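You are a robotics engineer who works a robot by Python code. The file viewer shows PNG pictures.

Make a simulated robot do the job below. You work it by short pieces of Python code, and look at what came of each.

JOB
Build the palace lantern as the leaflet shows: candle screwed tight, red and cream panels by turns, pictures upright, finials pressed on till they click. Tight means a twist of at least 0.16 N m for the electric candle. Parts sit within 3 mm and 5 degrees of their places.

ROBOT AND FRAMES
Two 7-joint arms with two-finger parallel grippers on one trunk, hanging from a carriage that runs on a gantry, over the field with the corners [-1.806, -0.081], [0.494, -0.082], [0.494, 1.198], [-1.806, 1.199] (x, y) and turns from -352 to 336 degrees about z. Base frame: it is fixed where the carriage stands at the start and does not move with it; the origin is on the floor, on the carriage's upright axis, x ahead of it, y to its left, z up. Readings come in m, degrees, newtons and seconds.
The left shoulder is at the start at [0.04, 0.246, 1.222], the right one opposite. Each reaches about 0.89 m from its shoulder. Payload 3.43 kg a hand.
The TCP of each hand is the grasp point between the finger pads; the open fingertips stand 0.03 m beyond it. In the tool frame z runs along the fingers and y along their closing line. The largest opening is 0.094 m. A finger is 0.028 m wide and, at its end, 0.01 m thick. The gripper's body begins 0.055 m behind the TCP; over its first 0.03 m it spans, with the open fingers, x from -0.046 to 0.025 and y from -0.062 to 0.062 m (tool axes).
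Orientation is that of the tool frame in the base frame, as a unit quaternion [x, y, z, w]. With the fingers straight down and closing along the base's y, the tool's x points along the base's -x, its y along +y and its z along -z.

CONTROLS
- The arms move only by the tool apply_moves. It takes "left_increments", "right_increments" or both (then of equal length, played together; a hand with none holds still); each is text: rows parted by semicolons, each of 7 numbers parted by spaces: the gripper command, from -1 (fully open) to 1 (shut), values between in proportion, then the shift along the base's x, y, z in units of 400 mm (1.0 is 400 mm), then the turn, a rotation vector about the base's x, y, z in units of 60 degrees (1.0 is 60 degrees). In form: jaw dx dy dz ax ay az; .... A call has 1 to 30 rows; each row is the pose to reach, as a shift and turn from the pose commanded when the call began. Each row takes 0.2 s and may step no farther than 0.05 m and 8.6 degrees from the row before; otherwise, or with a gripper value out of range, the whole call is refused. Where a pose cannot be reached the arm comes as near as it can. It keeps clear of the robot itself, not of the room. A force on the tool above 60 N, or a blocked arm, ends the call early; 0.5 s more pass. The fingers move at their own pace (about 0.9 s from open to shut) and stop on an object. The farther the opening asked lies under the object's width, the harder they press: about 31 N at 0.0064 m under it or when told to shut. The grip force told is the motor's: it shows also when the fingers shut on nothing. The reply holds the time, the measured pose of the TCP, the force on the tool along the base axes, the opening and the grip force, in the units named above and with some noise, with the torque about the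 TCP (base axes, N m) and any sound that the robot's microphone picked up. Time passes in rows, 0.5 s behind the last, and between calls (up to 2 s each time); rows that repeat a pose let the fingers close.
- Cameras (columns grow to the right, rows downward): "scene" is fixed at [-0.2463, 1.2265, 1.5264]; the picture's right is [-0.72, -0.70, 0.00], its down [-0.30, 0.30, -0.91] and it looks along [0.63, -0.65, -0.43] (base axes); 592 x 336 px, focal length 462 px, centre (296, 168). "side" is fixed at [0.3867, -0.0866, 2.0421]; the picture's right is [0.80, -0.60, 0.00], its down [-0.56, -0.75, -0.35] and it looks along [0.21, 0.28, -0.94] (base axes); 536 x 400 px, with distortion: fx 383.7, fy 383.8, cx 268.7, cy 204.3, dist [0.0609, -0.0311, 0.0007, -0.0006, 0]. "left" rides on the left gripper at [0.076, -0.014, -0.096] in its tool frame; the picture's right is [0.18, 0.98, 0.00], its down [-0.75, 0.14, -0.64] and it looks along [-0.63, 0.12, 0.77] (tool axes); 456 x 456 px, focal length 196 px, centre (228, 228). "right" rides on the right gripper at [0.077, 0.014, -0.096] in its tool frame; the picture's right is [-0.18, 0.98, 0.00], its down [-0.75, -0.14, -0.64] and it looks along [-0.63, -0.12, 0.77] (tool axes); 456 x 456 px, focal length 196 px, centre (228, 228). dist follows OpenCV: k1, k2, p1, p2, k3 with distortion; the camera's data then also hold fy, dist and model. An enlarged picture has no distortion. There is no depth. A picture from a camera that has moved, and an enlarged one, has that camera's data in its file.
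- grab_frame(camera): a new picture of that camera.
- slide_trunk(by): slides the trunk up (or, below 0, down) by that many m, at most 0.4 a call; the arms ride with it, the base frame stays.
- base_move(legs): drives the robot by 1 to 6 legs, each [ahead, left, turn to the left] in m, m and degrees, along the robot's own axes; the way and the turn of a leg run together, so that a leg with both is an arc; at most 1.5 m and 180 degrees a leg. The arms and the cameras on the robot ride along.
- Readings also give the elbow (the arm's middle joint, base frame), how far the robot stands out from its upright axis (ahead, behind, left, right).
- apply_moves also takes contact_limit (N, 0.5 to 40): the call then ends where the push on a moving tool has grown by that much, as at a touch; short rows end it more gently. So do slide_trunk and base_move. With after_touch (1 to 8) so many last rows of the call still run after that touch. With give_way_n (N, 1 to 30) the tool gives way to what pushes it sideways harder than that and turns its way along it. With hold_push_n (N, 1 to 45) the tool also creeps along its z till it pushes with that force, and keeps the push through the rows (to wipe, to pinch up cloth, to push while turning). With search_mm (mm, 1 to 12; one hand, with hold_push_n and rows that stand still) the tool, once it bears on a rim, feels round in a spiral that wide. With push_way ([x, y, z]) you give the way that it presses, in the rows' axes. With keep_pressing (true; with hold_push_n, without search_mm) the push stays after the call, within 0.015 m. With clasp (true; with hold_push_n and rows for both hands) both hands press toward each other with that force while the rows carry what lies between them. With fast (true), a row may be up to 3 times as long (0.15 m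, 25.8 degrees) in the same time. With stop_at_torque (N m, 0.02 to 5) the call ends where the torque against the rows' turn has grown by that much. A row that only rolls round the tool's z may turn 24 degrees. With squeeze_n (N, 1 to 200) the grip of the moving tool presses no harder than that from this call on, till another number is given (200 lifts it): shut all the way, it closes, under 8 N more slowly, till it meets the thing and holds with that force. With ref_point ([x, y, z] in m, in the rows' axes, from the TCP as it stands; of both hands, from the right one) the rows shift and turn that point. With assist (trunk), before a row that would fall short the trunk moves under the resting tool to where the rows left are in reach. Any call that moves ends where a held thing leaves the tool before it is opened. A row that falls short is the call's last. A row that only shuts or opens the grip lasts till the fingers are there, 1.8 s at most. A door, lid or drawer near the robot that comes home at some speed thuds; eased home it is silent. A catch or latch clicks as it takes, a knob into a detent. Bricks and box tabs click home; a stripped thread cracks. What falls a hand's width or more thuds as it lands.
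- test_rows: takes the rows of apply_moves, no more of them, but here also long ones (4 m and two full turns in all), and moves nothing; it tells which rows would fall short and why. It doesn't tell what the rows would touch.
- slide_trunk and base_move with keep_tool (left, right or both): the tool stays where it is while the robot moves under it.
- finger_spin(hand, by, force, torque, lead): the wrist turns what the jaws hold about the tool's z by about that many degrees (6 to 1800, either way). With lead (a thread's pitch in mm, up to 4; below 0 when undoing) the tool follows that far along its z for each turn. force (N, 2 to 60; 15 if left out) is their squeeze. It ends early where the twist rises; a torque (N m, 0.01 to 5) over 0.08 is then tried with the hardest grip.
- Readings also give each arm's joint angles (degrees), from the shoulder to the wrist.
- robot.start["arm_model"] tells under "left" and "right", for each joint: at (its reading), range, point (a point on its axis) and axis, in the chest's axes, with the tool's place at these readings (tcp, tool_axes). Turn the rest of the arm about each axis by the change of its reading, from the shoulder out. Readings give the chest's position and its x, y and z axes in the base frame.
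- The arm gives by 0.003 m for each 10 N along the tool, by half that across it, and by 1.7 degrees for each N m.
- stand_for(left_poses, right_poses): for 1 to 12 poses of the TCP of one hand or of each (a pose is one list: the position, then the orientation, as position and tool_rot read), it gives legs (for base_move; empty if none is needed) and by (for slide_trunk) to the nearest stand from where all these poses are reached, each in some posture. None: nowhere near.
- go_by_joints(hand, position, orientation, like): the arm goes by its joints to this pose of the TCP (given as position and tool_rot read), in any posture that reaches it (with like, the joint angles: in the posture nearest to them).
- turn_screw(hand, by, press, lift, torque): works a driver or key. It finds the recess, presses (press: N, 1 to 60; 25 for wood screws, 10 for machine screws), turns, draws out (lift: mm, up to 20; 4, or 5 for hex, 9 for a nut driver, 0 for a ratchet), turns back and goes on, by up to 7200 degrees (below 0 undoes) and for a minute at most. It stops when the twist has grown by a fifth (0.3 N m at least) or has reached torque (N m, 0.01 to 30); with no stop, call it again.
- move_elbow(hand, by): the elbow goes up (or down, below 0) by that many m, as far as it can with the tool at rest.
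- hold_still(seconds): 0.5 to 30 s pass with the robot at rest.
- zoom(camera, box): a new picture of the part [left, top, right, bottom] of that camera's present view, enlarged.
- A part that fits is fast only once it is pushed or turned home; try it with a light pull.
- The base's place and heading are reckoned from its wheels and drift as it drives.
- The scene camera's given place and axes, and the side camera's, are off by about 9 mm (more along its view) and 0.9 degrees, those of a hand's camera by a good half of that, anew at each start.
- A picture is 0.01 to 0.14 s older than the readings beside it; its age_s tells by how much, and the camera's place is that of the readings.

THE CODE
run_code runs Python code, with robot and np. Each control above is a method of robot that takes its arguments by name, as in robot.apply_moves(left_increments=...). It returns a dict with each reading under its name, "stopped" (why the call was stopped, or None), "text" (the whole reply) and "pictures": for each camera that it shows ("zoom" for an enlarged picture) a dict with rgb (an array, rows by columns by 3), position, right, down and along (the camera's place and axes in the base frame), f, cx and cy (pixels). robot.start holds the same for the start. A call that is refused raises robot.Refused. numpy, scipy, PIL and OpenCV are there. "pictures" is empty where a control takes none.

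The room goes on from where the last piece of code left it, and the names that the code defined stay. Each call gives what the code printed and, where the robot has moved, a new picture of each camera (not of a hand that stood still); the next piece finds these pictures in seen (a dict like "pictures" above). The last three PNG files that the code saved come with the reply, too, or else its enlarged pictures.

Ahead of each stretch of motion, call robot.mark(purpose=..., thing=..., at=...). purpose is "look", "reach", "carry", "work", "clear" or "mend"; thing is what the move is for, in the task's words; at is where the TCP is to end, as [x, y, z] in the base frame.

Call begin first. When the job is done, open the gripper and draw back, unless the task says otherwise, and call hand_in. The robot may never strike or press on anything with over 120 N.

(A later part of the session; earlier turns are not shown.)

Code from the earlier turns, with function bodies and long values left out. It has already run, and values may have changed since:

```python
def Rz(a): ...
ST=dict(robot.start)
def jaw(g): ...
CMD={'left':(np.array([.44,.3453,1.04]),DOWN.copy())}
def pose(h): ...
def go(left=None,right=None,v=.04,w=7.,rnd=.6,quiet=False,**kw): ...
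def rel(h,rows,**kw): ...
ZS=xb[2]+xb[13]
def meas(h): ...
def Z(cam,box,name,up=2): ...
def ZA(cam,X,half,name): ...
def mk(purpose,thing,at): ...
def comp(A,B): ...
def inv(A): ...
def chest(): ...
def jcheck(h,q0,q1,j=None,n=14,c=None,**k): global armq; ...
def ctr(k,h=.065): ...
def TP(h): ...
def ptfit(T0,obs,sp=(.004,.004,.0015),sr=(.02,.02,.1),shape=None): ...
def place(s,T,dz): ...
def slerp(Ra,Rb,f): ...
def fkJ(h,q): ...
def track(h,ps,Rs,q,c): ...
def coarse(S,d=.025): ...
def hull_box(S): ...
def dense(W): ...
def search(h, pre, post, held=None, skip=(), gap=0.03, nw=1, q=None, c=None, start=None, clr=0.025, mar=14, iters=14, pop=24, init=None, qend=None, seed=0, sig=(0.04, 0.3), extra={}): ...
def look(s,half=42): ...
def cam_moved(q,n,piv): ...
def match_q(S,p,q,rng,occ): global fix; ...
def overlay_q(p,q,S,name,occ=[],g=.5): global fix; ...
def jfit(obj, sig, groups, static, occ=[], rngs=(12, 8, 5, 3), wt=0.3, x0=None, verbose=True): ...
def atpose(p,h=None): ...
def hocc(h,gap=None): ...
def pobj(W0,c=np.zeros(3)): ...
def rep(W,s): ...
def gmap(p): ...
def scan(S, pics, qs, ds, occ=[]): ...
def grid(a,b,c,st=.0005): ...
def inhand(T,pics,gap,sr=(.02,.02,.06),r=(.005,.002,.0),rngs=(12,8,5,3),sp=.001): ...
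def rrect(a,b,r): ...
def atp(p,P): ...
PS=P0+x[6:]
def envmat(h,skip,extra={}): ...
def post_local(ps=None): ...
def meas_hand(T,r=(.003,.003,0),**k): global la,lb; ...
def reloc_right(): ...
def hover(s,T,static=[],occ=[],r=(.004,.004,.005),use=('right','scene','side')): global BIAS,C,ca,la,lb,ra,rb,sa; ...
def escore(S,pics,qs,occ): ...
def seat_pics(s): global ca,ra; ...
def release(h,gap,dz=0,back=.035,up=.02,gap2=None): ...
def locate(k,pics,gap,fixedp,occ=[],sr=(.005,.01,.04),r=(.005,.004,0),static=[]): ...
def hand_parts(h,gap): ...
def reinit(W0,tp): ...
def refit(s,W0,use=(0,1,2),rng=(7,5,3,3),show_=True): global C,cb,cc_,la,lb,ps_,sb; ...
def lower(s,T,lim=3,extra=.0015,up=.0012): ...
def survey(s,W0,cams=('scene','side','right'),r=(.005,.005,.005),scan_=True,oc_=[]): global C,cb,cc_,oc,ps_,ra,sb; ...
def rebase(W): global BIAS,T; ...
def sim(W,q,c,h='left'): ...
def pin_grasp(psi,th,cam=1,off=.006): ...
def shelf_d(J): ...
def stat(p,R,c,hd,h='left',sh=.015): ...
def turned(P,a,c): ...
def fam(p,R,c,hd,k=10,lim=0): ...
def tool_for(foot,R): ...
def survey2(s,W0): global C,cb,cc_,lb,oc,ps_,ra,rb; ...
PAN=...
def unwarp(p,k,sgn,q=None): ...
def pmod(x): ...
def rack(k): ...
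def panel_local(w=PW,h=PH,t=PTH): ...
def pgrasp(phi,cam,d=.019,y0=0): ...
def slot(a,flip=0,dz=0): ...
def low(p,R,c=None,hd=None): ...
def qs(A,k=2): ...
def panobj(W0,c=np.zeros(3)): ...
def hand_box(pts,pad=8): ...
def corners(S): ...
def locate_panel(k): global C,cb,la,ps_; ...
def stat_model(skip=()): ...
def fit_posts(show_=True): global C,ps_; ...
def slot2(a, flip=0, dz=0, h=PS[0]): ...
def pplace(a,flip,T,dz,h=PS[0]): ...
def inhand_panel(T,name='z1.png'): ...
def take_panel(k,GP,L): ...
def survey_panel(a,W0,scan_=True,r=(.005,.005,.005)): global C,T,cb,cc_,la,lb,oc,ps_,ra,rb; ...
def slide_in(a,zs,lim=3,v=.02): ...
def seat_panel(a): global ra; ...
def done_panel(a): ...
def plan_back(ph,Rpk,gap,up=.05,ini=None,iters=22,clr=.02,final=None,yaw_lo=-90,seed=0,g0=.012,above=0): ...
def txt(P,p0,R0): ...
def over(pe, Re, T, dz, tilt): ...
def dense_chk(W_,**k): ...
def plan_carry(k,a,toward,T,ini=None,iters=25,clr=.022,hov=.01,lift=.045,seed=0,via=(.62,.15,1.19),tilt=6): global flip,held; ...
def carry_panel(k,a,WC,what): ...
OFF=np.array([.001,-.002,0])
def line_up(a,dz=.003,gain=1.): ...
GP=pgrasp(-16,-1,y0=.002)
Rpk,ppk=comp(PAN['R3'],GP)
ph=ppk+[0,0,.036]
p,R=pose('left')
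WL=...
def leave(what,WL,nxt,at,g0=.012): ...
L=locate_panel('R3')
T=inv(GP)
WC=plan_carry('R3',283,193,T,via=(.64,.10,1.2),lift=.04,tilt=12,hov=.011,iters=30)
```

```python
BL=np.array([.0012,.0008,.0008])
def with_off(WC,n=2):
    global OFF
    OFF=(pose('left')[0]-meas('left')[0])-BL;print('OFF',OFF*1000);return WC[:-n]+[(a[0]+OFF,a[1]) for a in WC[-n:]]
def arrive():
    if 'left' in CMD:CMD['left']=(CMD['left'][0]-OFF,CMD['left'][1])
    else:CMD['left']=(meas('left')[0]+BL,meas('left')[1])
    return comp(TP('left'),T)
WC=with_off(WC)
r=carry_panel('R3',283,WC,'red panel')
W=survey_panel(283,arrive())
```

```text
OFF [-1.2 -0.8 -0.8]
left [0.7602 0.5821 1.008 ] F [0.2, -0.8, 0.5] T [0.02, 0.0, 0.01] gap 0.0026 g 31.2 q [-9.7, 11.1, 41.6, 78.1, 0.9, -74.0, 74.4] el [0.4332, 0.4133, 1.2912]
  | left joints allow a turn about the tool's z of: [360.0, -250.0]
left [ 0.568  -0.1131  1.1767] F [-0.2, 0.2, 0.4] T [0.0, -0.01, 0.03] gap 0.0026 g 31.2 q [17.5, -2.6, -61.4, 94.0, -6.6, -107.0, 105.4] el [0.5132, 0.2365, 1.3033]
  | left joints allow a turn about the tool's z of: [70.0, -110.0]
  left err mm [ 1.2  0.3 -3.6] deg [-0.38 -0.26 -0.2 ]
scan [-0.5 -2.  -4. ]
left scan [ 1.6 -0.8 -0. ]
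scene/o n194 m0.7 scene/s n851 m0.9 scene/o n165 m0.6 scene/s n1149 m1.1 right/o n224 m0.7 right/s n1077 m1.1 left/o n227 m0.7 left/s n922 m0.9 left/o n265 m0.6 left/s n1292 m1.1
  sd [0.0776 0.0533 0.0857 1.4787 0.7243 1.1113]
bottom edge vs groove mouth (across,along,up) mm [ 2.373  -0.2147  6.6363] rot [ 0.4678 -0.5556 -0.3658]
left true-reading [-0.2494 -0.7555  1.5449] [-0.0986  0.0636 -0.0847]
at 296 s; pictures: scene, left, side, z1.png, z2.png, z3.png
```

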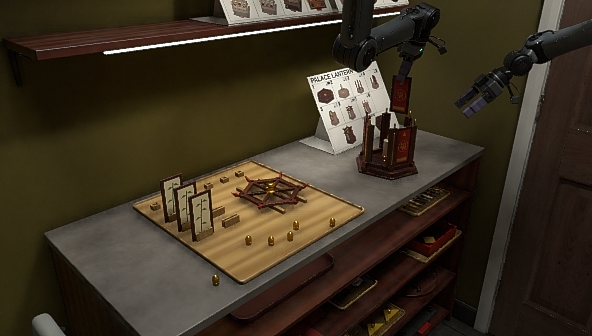

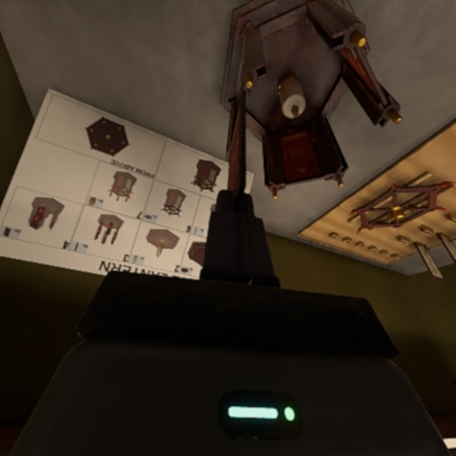

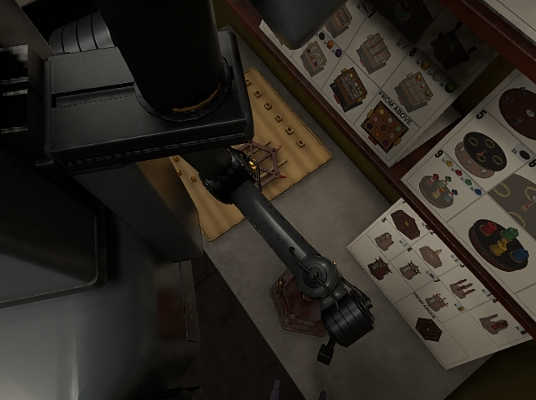

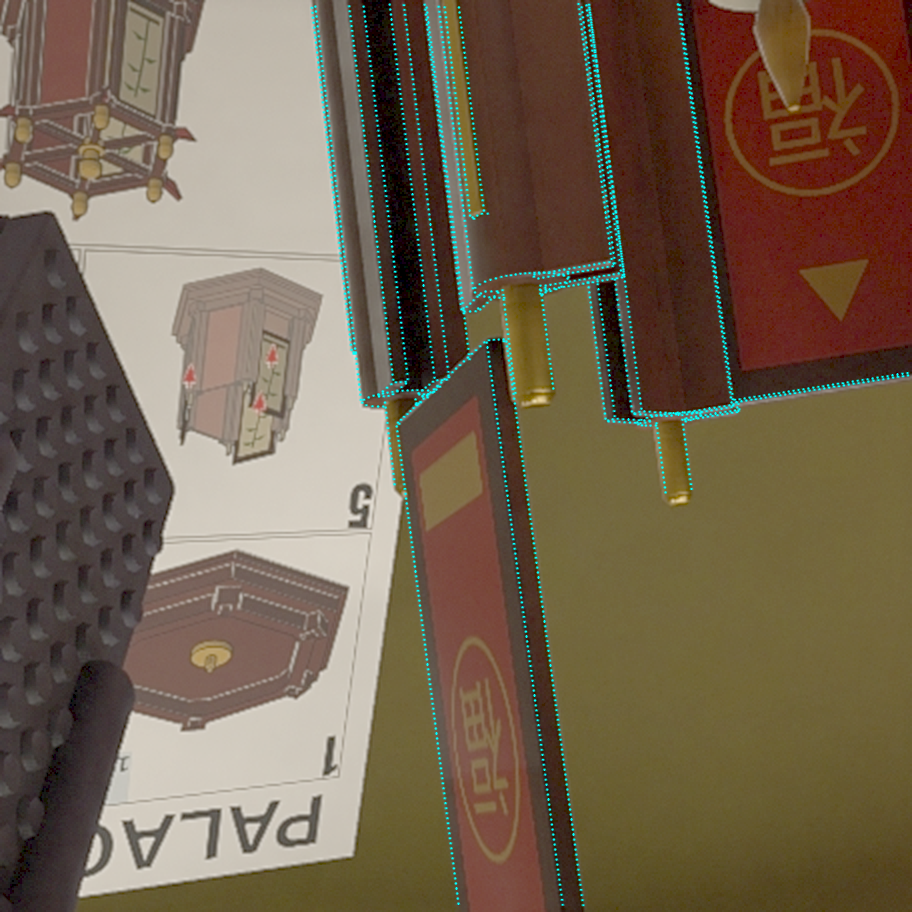

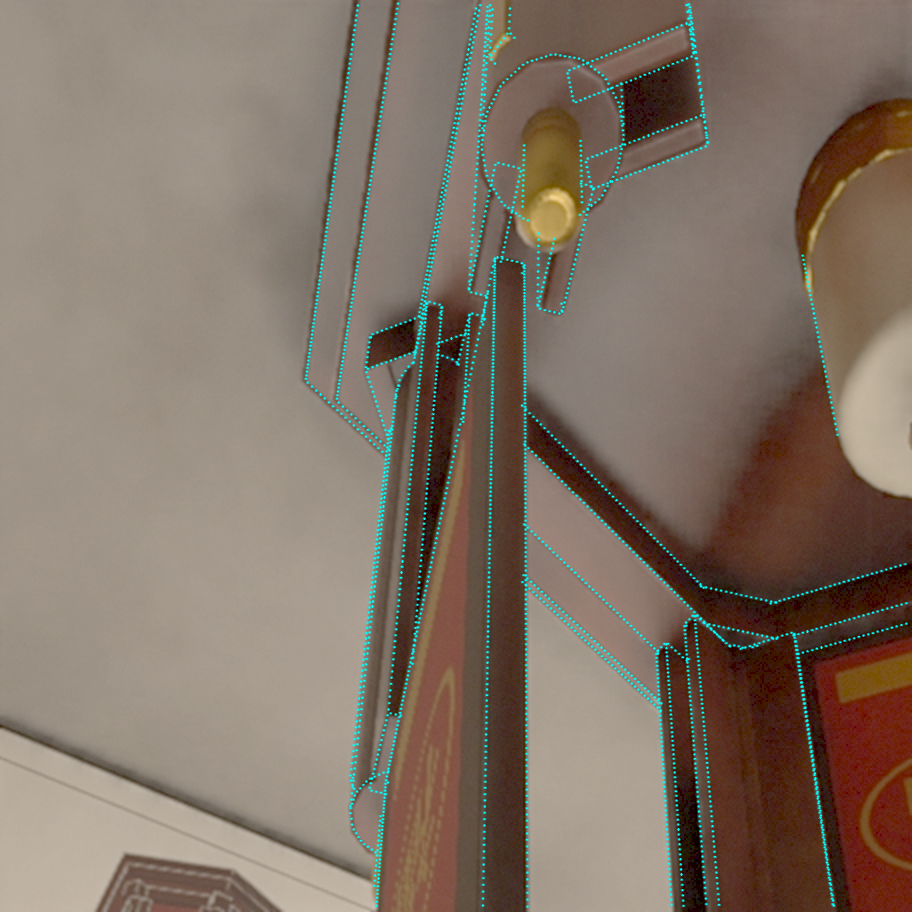

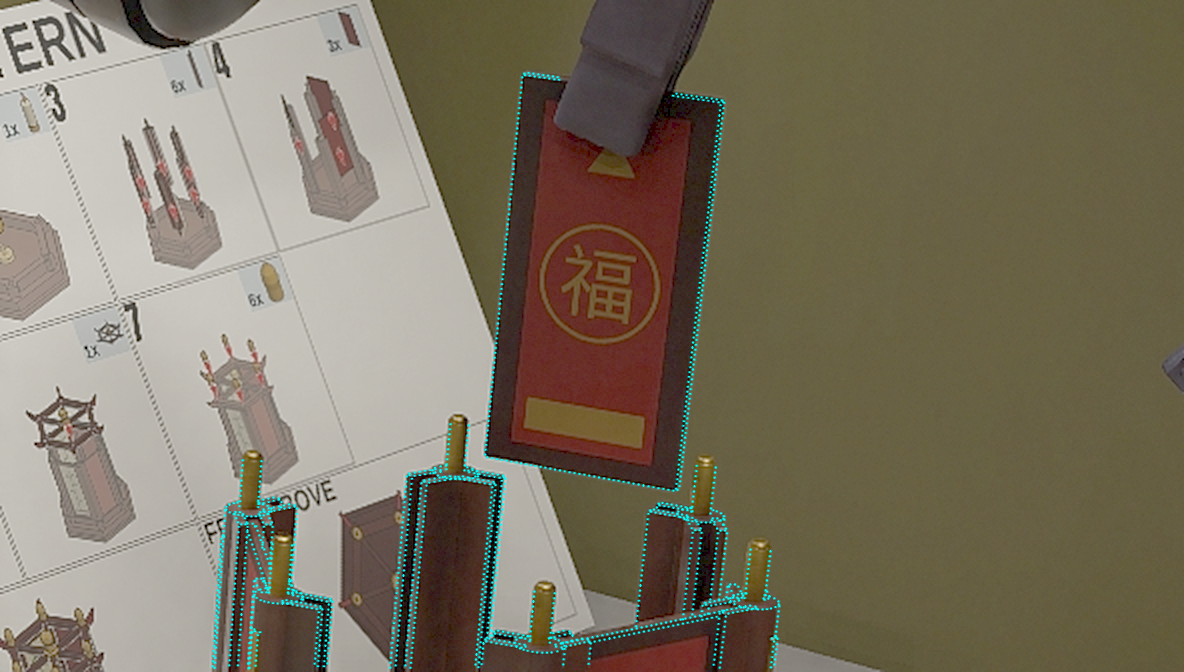

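```python
import inspect
mk('carry','red panel',pplace(283,flip,T,0)[0])
W=line_up(283,.002,.8)
```

```text
left [ 0.5691 -0.1126  1.1744] F [-0.5, -0.1, 0.4] T [0.01, -0.01, 0.0] gap 0.0026 g 31.3 q [17.2, -2.9, -60.8, 93.3, -6.4, -107.1, 105.1] el [0.5134, 0.2318, 1.3038]
  | left joints allow a turn about the tool's z of: [70.0, -110.0]
  left err mm [0.5 0.3 0.7] deg [ 0.25 -0.12  0.16]
scan [-0.5 -0.5  1.5]
left scan [ 0.4  0.7 -0. ]
scene/o n196 m0.6 scene/s n850 m0.9 scene/o n174 m0.6 scene/s n1152 m1.0 right/o n219 m0.6 right/s n1066 m1.1 left/o n219 m0.8 left/s n1005 m0.8 left/o n279 m0.5 left/s n1327 m1.0
  sd [0.0756 0.0514 0.0845 1.4558 0.6955 1.125 ]
bottom edge vs groove mouth (across,along,up) mm [ 0.0818 -0.4684  3.458 ] rot [0.0601 0.0764 0.0577]
left true-reading [-0.6238 -0.3328  0.7067] [-0.1746  0.1202 -0.0609]
at 297 s; pictures: scene, left, side, z1.png, z2.png, z3.png
```

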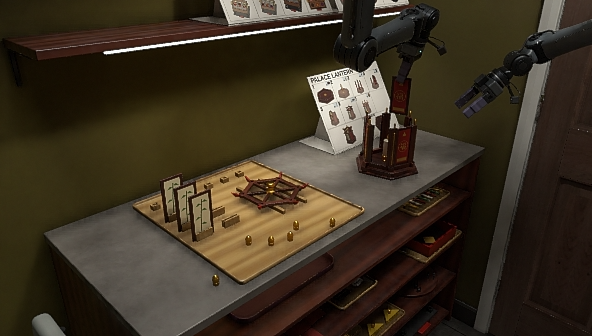

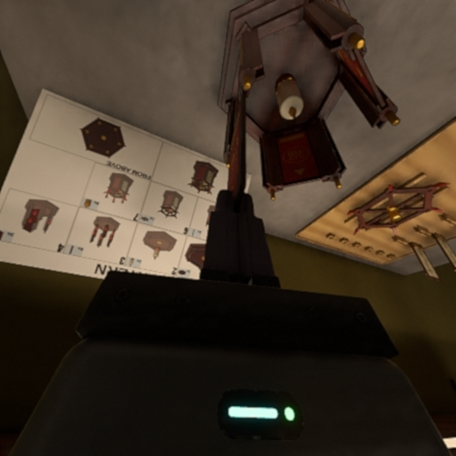

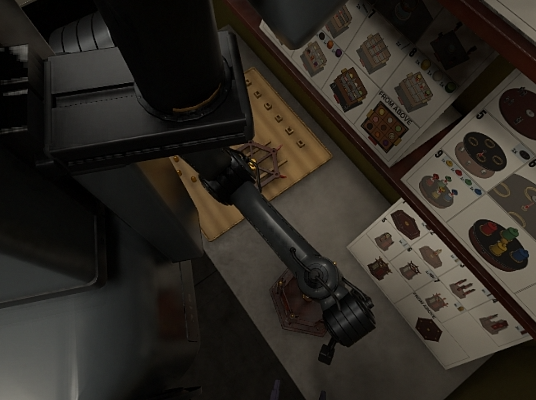

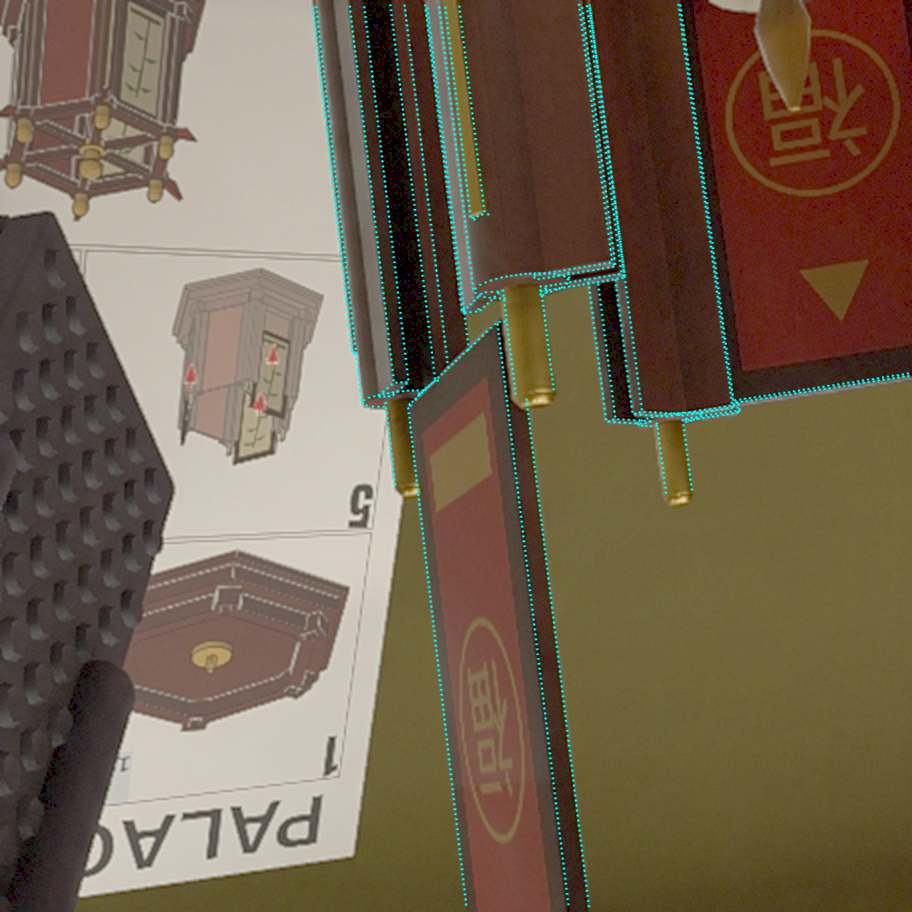

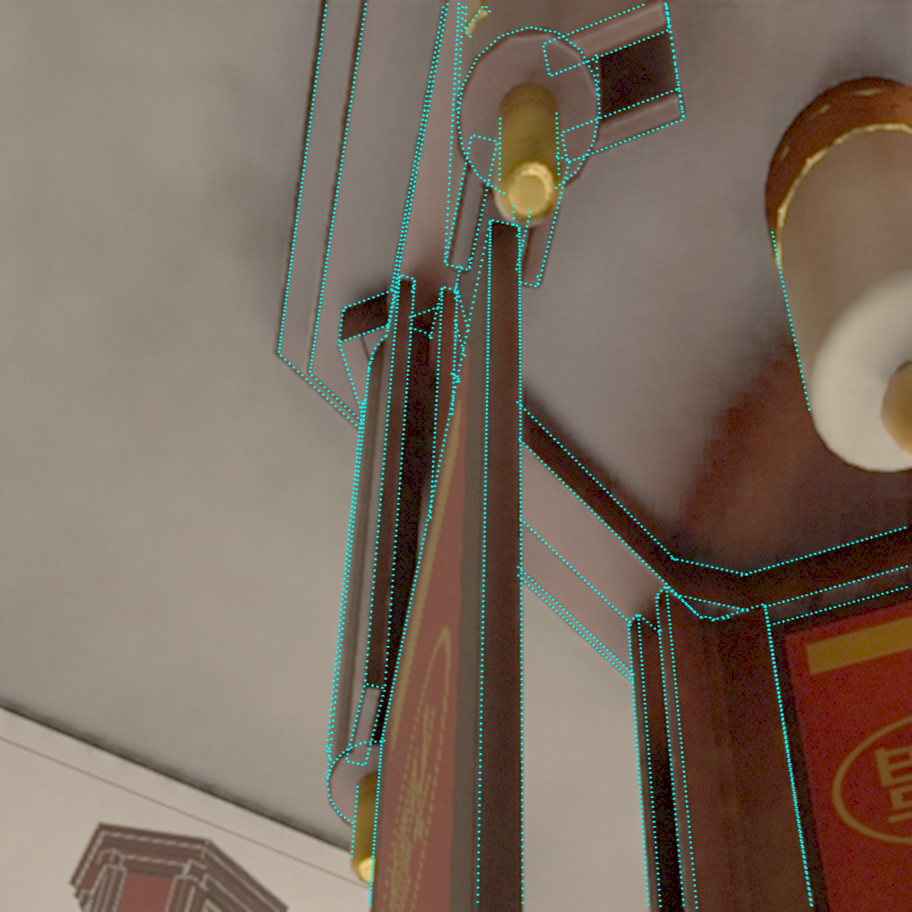

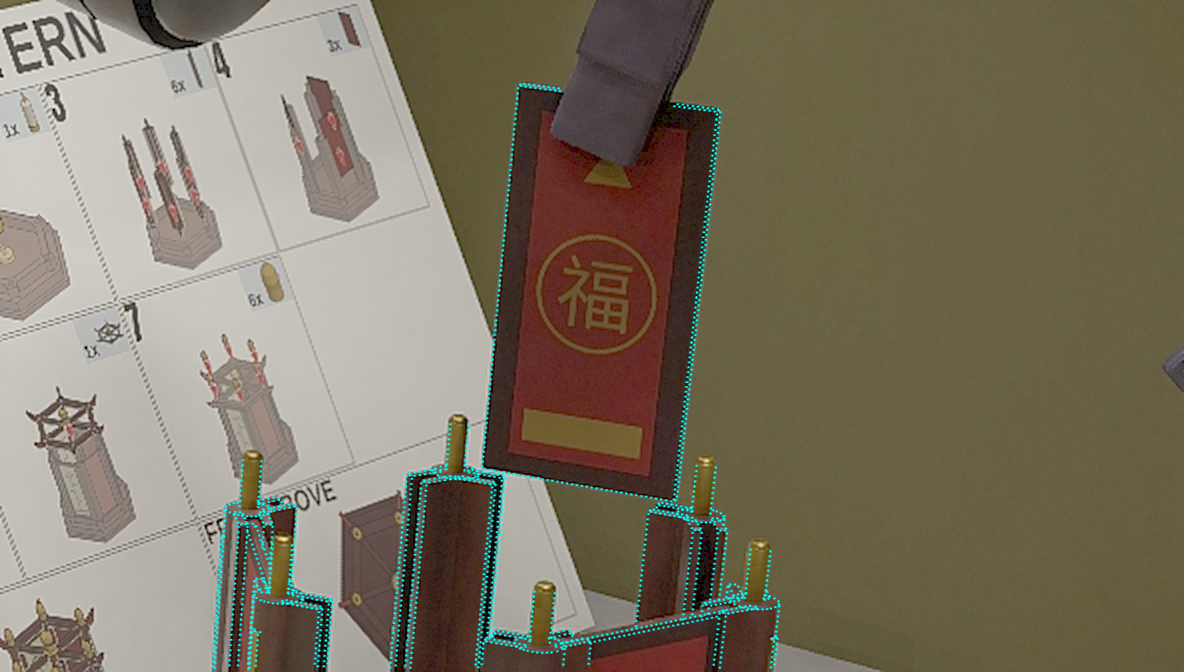

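```python
r=slide_in(283,[PS[0]-.006,PS[0]-.065])
if not r['stopped']:W=survey_panel(283,comp(TP('left'),T),r=(.003,)*3)
```

```text
left [ 0.5702 -0.1115  1.1062] F [-0.7, -0.2, -1.0] T [0.01, 0.02, 0.02] gap 0.0026 g 30.9 q [17.1, -1.9, -63.5, 83.9, -5.0, -96.5, 106.4] el [0.5128, 0.2352, 1.3009]
  | left joints allow a turn about the tool's z of: [110.0, -120.0]
moved [  1.1   1.1 -68.2] asked [  0.5356   0.4223 -68.452 ]
scan [ 0.5 -1.   0.5]
left scan [-0.5  0.1 -0. ]
scene/o n97 m0.7 scene/s n800 m0.9 scene/o n130 m0.7 scene/s n1027 m1.0 right/o n126 m1.3 right/s n922 m0.9 left/o n110 m0.5 left/s n1270 m0.9 left/o n141 m0.5 left/s n1350 m0.9
  sd [0.2457 0.0994 0.1713 2.4996 1.024  2.0602]
bottom edge vs groove mouth (across,along,up) mm [  0.8905   0.1917 -65.0762] rot [-0.2582 -0.2535 -0.0221]
left true-reading [-0.2275 -1.0873  0.2108] [-0.218   0.0182 -0.3536]
at 300 s; pictures: scene, left, side, z1.png, z2.png, z3.png
```

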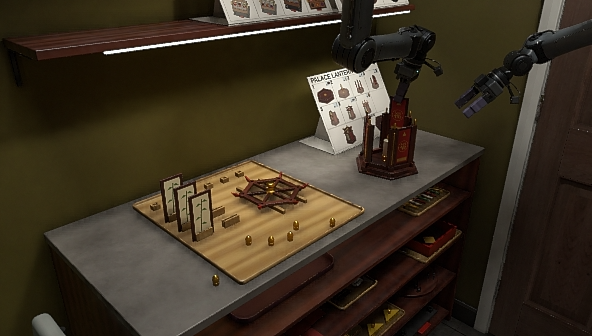

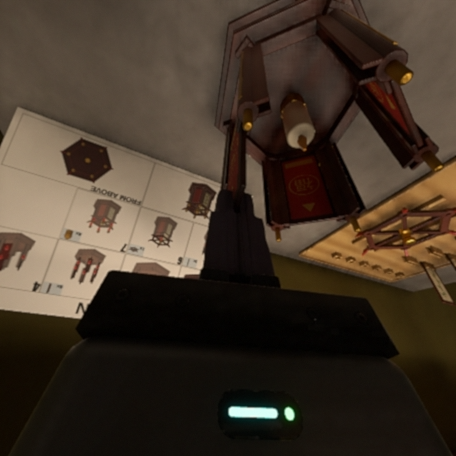

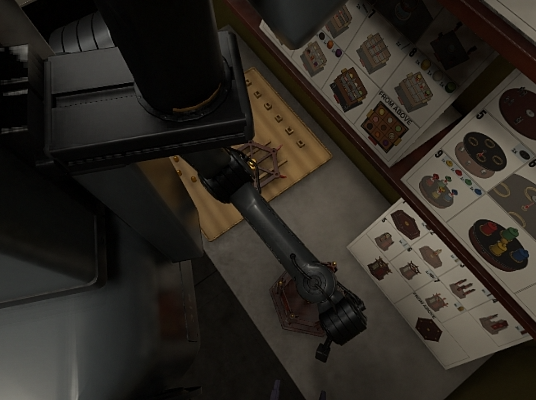

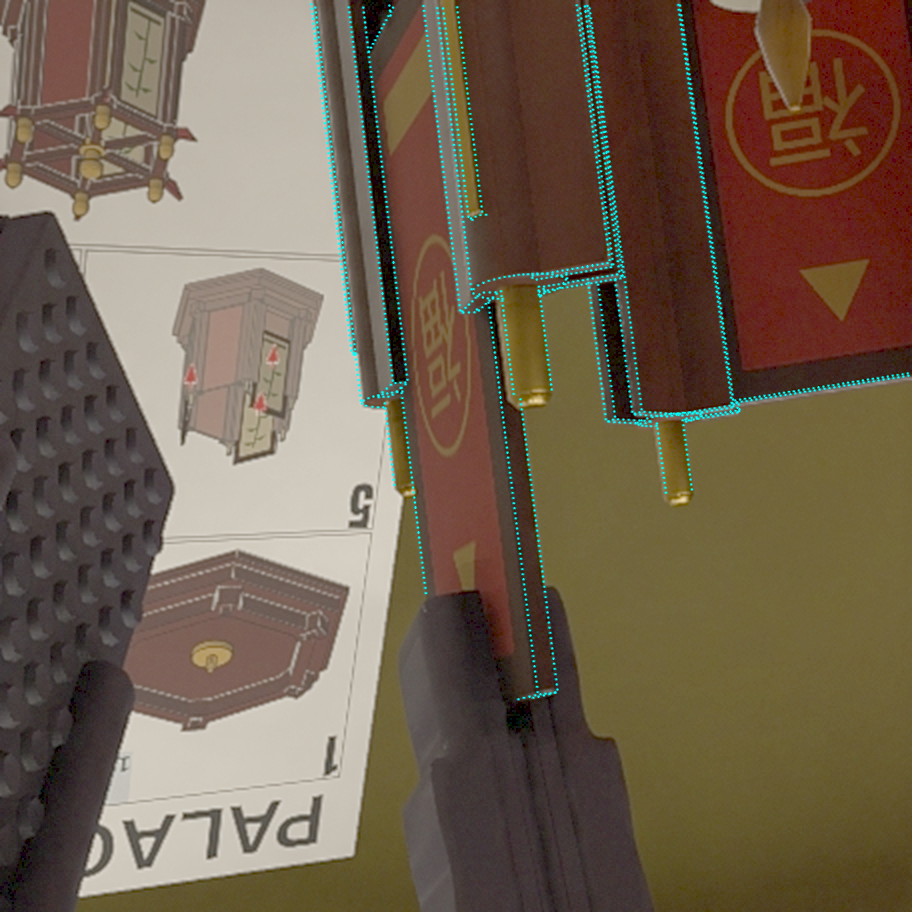

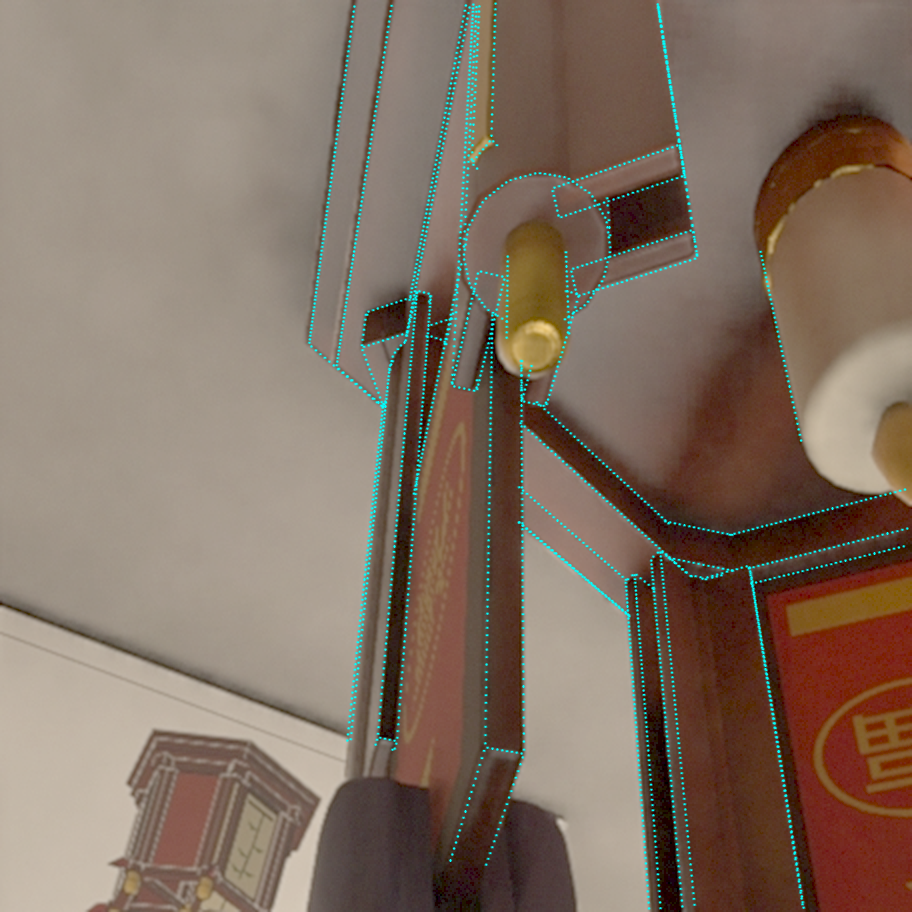

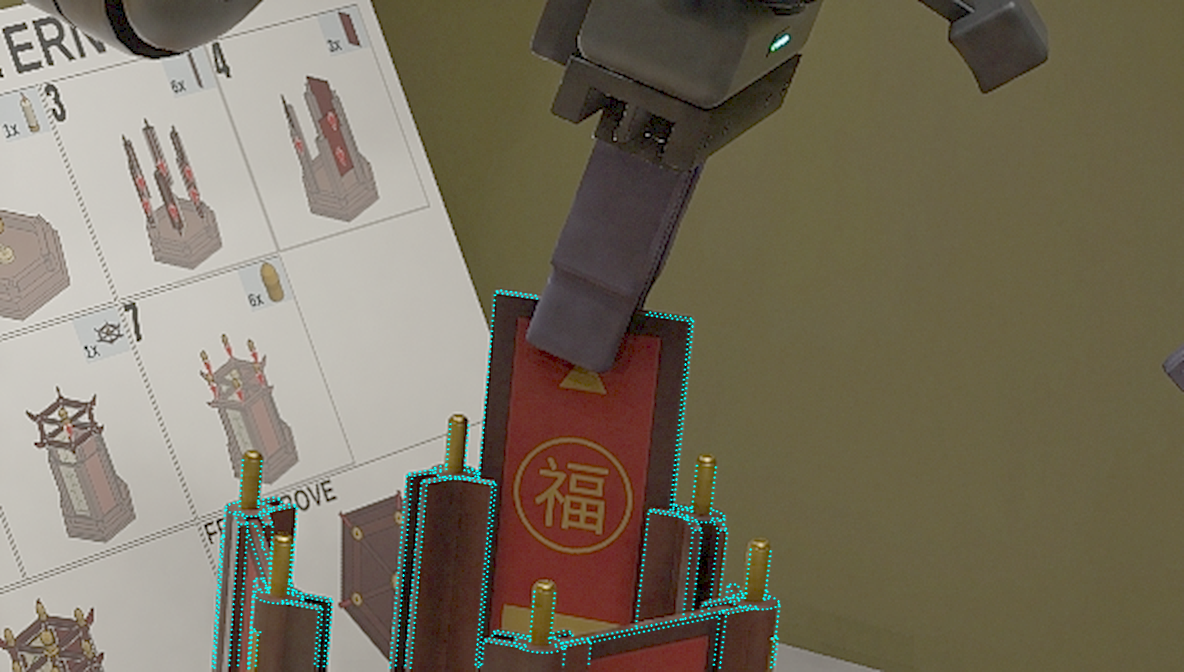

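```python
r=slide_in(283,[.055,.006,-.002]);seat_panel(283)
print('foot height over sill mm',(comp(TP('left'),T)[1][2]-ZS)*1000)
```

```text
STOPPED stopped in row 5 (left hand): the force on the tool changed by as much as was asked; the commanded pose now lies on the row's line, as far along as the tool got
left [ 0.5678 -0.1116  1.0421] F [0.1, -1.2, 1.3] T [-0.02, -0.04, 0.0] gap 0.0026 g 30.9 q [17.9, -3.1, -67.3, 72.2, -2.8, -86.4, 107.8] el [0.5093, 0.2295, 1.3043]
  | left joints allow a turn about the tool's z of: [360.0, -80.0]
  | stopped in row 5 (left hand): the force on the tool changed by as much as was asked; the commanded pose now lies on the row's line, as far along as the tool got
moved [ -2.4  -0.1 -64.1] asked [ -0.8515   0.1062 -67.5537]
foot height over sill mm 1.4537452726961497
at 303 s; pictures: scene, left, side, z1.png, z2.png
```

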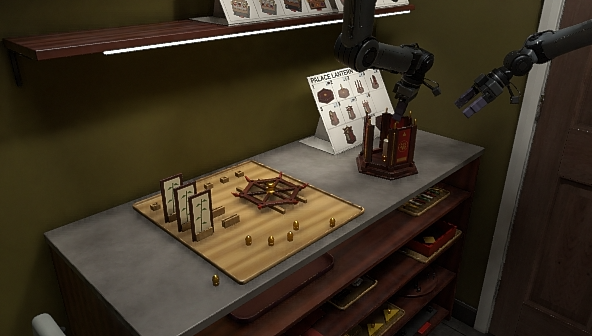

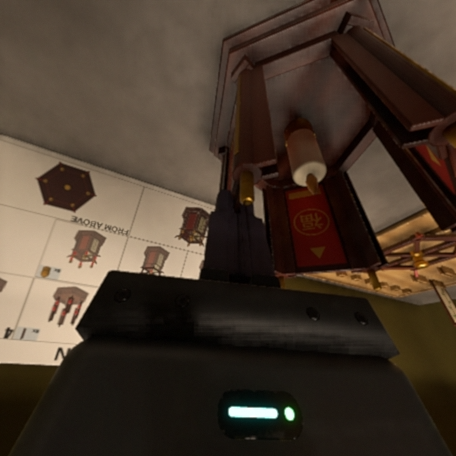

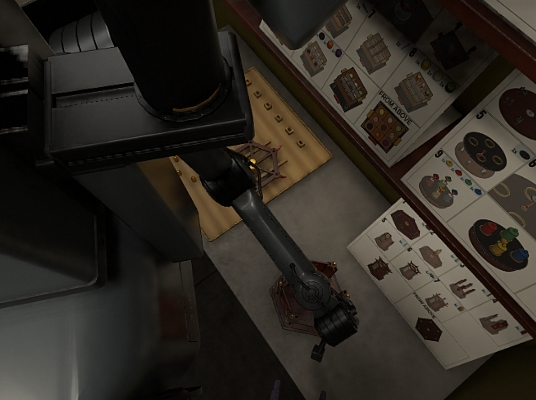

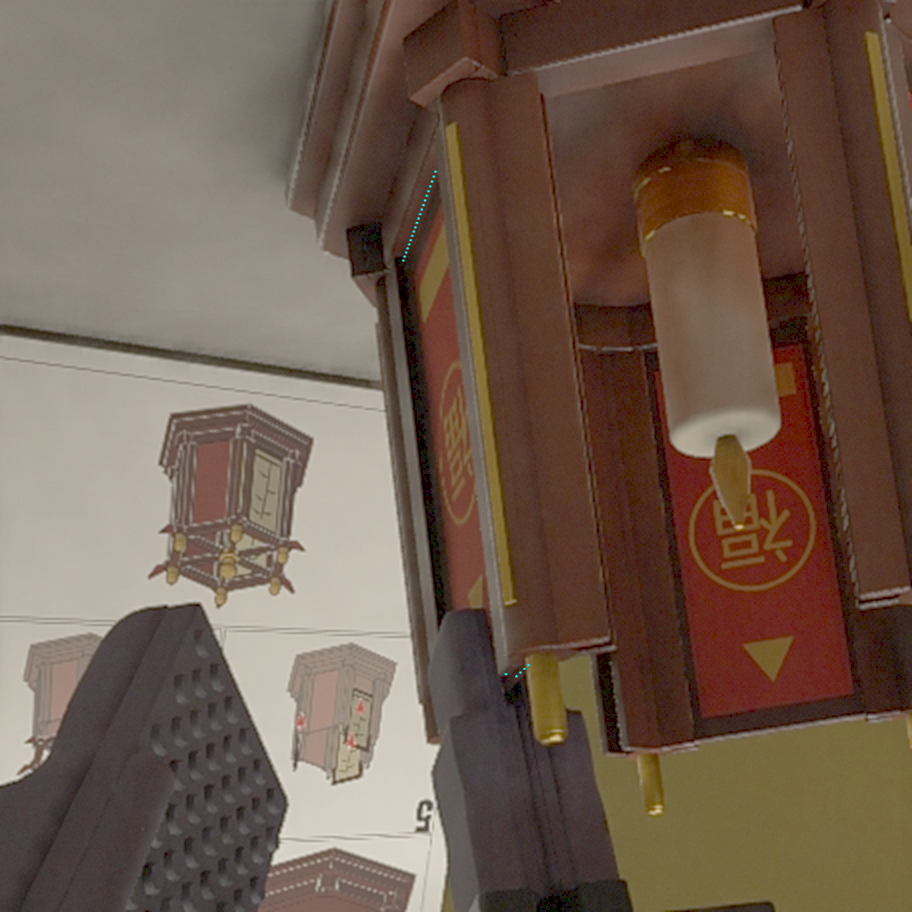

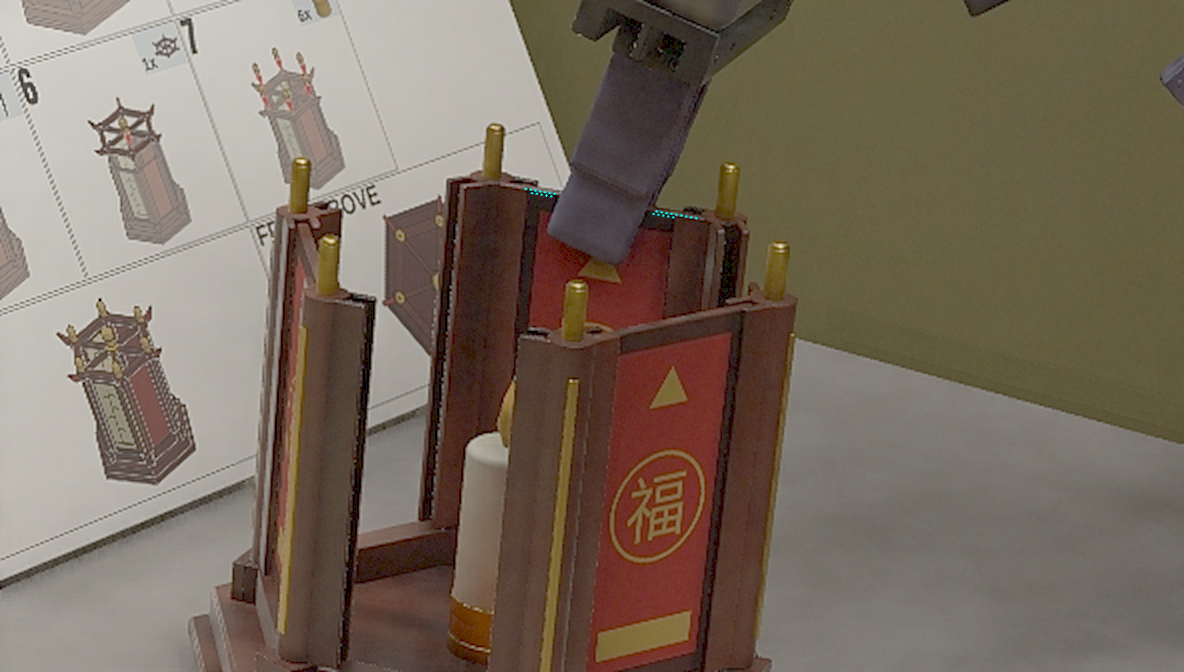

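```python
done_panel(283)
k='C1';GP=pgrasp(-18,-1,y0=.002);Rpk,ppk=comp(PAN[k],GP);print(ppk,Rpk.round(2),{j:PAN[j][1].round(4) for j in ['C1','C2','C3']})
WL=plan_back(ppk+[0,0,.036],Rpk,.016,final=(ppk,Rpk))
```

```text
[0.6314 0.6672 1.0053] [[ 0.   -1.    0.  ]
 [-0.95  0.    0.31]
 [-0.31  0.   -0.95]] {'C1': array([0.6314, 0.6745, 0.8633]), 'C2': array([0.6966, 0.6745, 0.8633]), 'C3': array([0.7618, 0.6745, 0.8633])}
yaw change 76.31174882609
cost 36.7 rows 21 len 0.84 clear 16 arm 25 margin 10 err 0.005 [-16.  -1.  64.  92.   2. -73.  52.]
left n 24 ik err 0.0000 min margin 10 q end [-16.   0.  62.  85.   2. -67.  53.] el [0.37 0.38 1.29]
   clear: fing-W283 4.2@0, fing-C1 6.3@22, fing-Sc 9.8@0, fing-Sd 11.9@0, wrist-shelf 20.2@15
24 rows: every row is in reach
[[  17   -1  -64   81   -4  -93  106]
 [   7    5  -53   95   -6  -98  100]
 [  -5    8  -38  107   -7 -101   90]
 [ -16    5  -21  114   -6 -104   76]
 [ -23    6  -11  118   -3 -105   73]
 [ -28    7   -2  119    1 -104   74]
 [ -31    7    8  117    5 -102   75]
 [ -31    6   18  113    9 -101   74]
 [ -31    2   31  109   10  -92   66]
 [ -25   -2   46  103    7  -83   58]
 [ -17   -2   61   93    3  -74   53]
 [ -16    0   62   85    2  -67   53]]
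[ 0.567 -0.111  1.093] [ 0.26  0.07 -0.96] [-0.94 -0.23 -0.27]
[0.602 0.137 1.113] [-0.11  0.08 -0.99] [-0.91 -0.4   0.07]
[0.62  0.427 1.075] [-0.24  0.27 -0.93] [-0.32 -0.93 -0.19]
[0.631 0.667 1.041] [ 0.    0.31 -0.95] [ 0.   -0.95 -0.31]
at 303 s; pictures: scene, side
```

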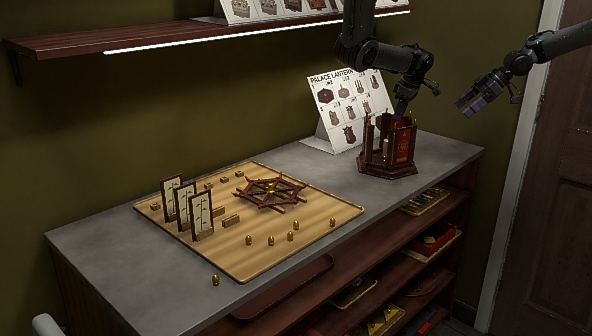

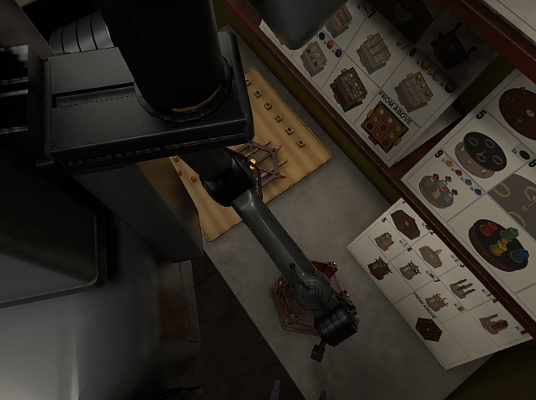

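```python
a1=ZA('scene',PAN['C2'][1]+[0,0,.065],45,'z1.png')
a2=Z('right',[215,215,290,290],'z2.png') if False else None
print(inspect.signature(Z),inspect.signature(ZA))
a3=Z('left',[130,190,230,290],'z2.png')
```

```text
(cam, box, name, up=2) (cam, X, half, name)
at 303 s; pictures: z1.png, z2.png
```

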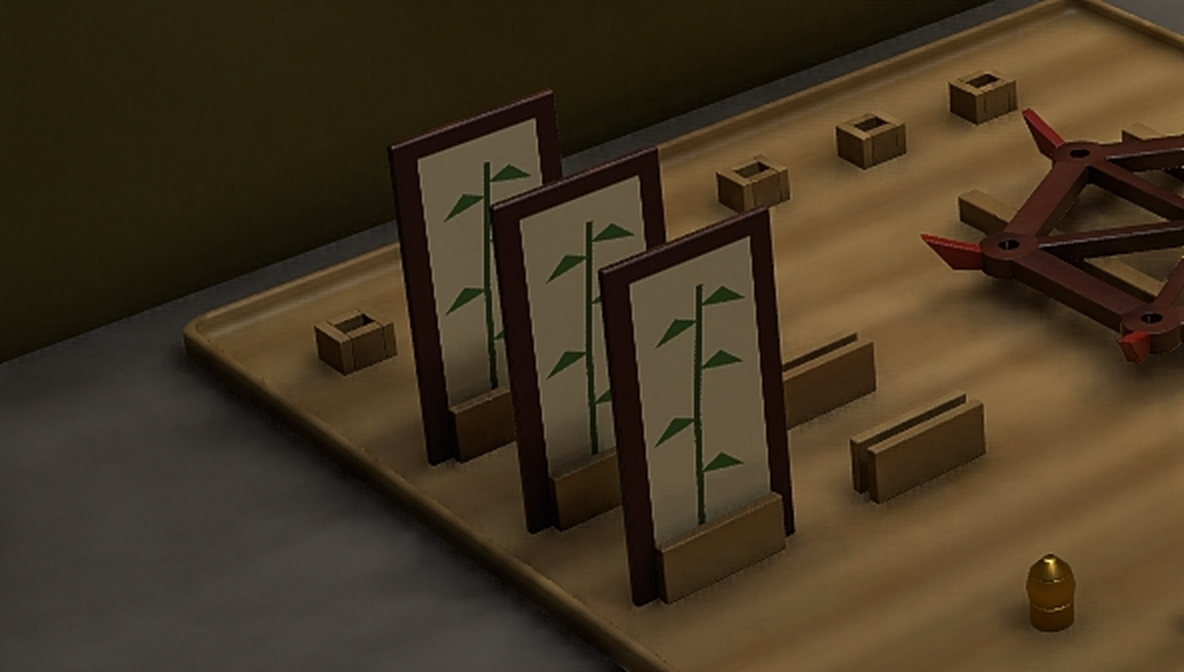

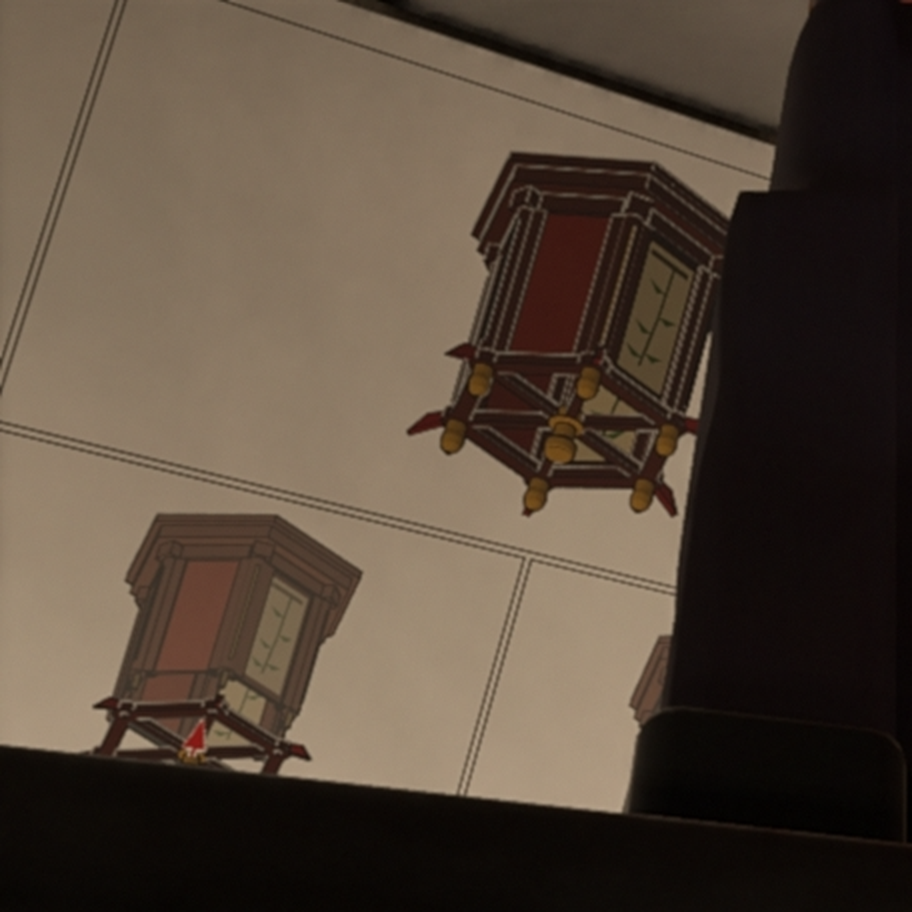

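```python
r=leave('red panel',WL,'cream panel',ppk)
fit_posts(False)
L=locate_panel(k)
```

```text
left [ 0.5677 -0.1114  1.042 ] F [0.8, -0.3, -0.2] T [0.0, -0.01, 0.03] gap 0.0122 g 0.0 q [17.9, -3.1, -67.3, 72.1, -2.8, -86.4, 107.9] el [0.5082, 0.232, 1.3016]
  | left joints allow a turn about the tool's z of: [360.0, -80.0]
left [0.6291 0.6655 1.0377] F [0.0, 0.0, -0.5] T [0.0, -0.01, 0.01] gap 0.0159 g 0.1 q [-17.3, -0.8, 62.7, 91.8, 0.4, -72.5, 54.7] el [0.3552, 0.3808, 1.2922]
  | left joints allow a turn about the tool's z of: [360.0, -260.0]
  left err mm [-4.  -0.1 -3.1] deg [0.39 0.29 0.21]
a foot [ 0.1  0.1 -0. ] top [-0.   0.6 -0. ] yaw 0.7
b foot [-0.6 -0.   0. ] top [-0. -0.  0.] yaw 1.9
c foot [-0.2  0.1  0. ] top [-0.1  0.1  0. ] yaw -2.4
d foot [-0.1  0.1 -0.1] top [-0.3 -0.2 -0.1] yaw -0.4
e foot [ 0.3 -0.2  0.1] top [ 0.1 -0.   0.1] yaw -2.5
f foot [-0.1 -0.4  0.1] top [0.1 0.  0.1] yaw 2.0
[-0.0005 -0.0001  0.0022 -0.      0.      0.    ] [-0.0002 -0.0001 -0.0004  0.      0.     -0.    ]
scan [ 1.7 -2.8 -0. ]
left/o n238 m0.6 scene/o n207 m0.6
  sd [0.2769 0.3512 0.1857 0.9286 2.3771 2.1628]
panel [ 0.0381 -0.0665  0.0221  0.1093 -0.8485  2.3993] true-reading [ 2.7093 -4.074  -1.189 ] [-0.0754  0.0557  0.0468]
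at 309 s; pictures: scene, left, side, z3.png, z1.png, z2.png
```

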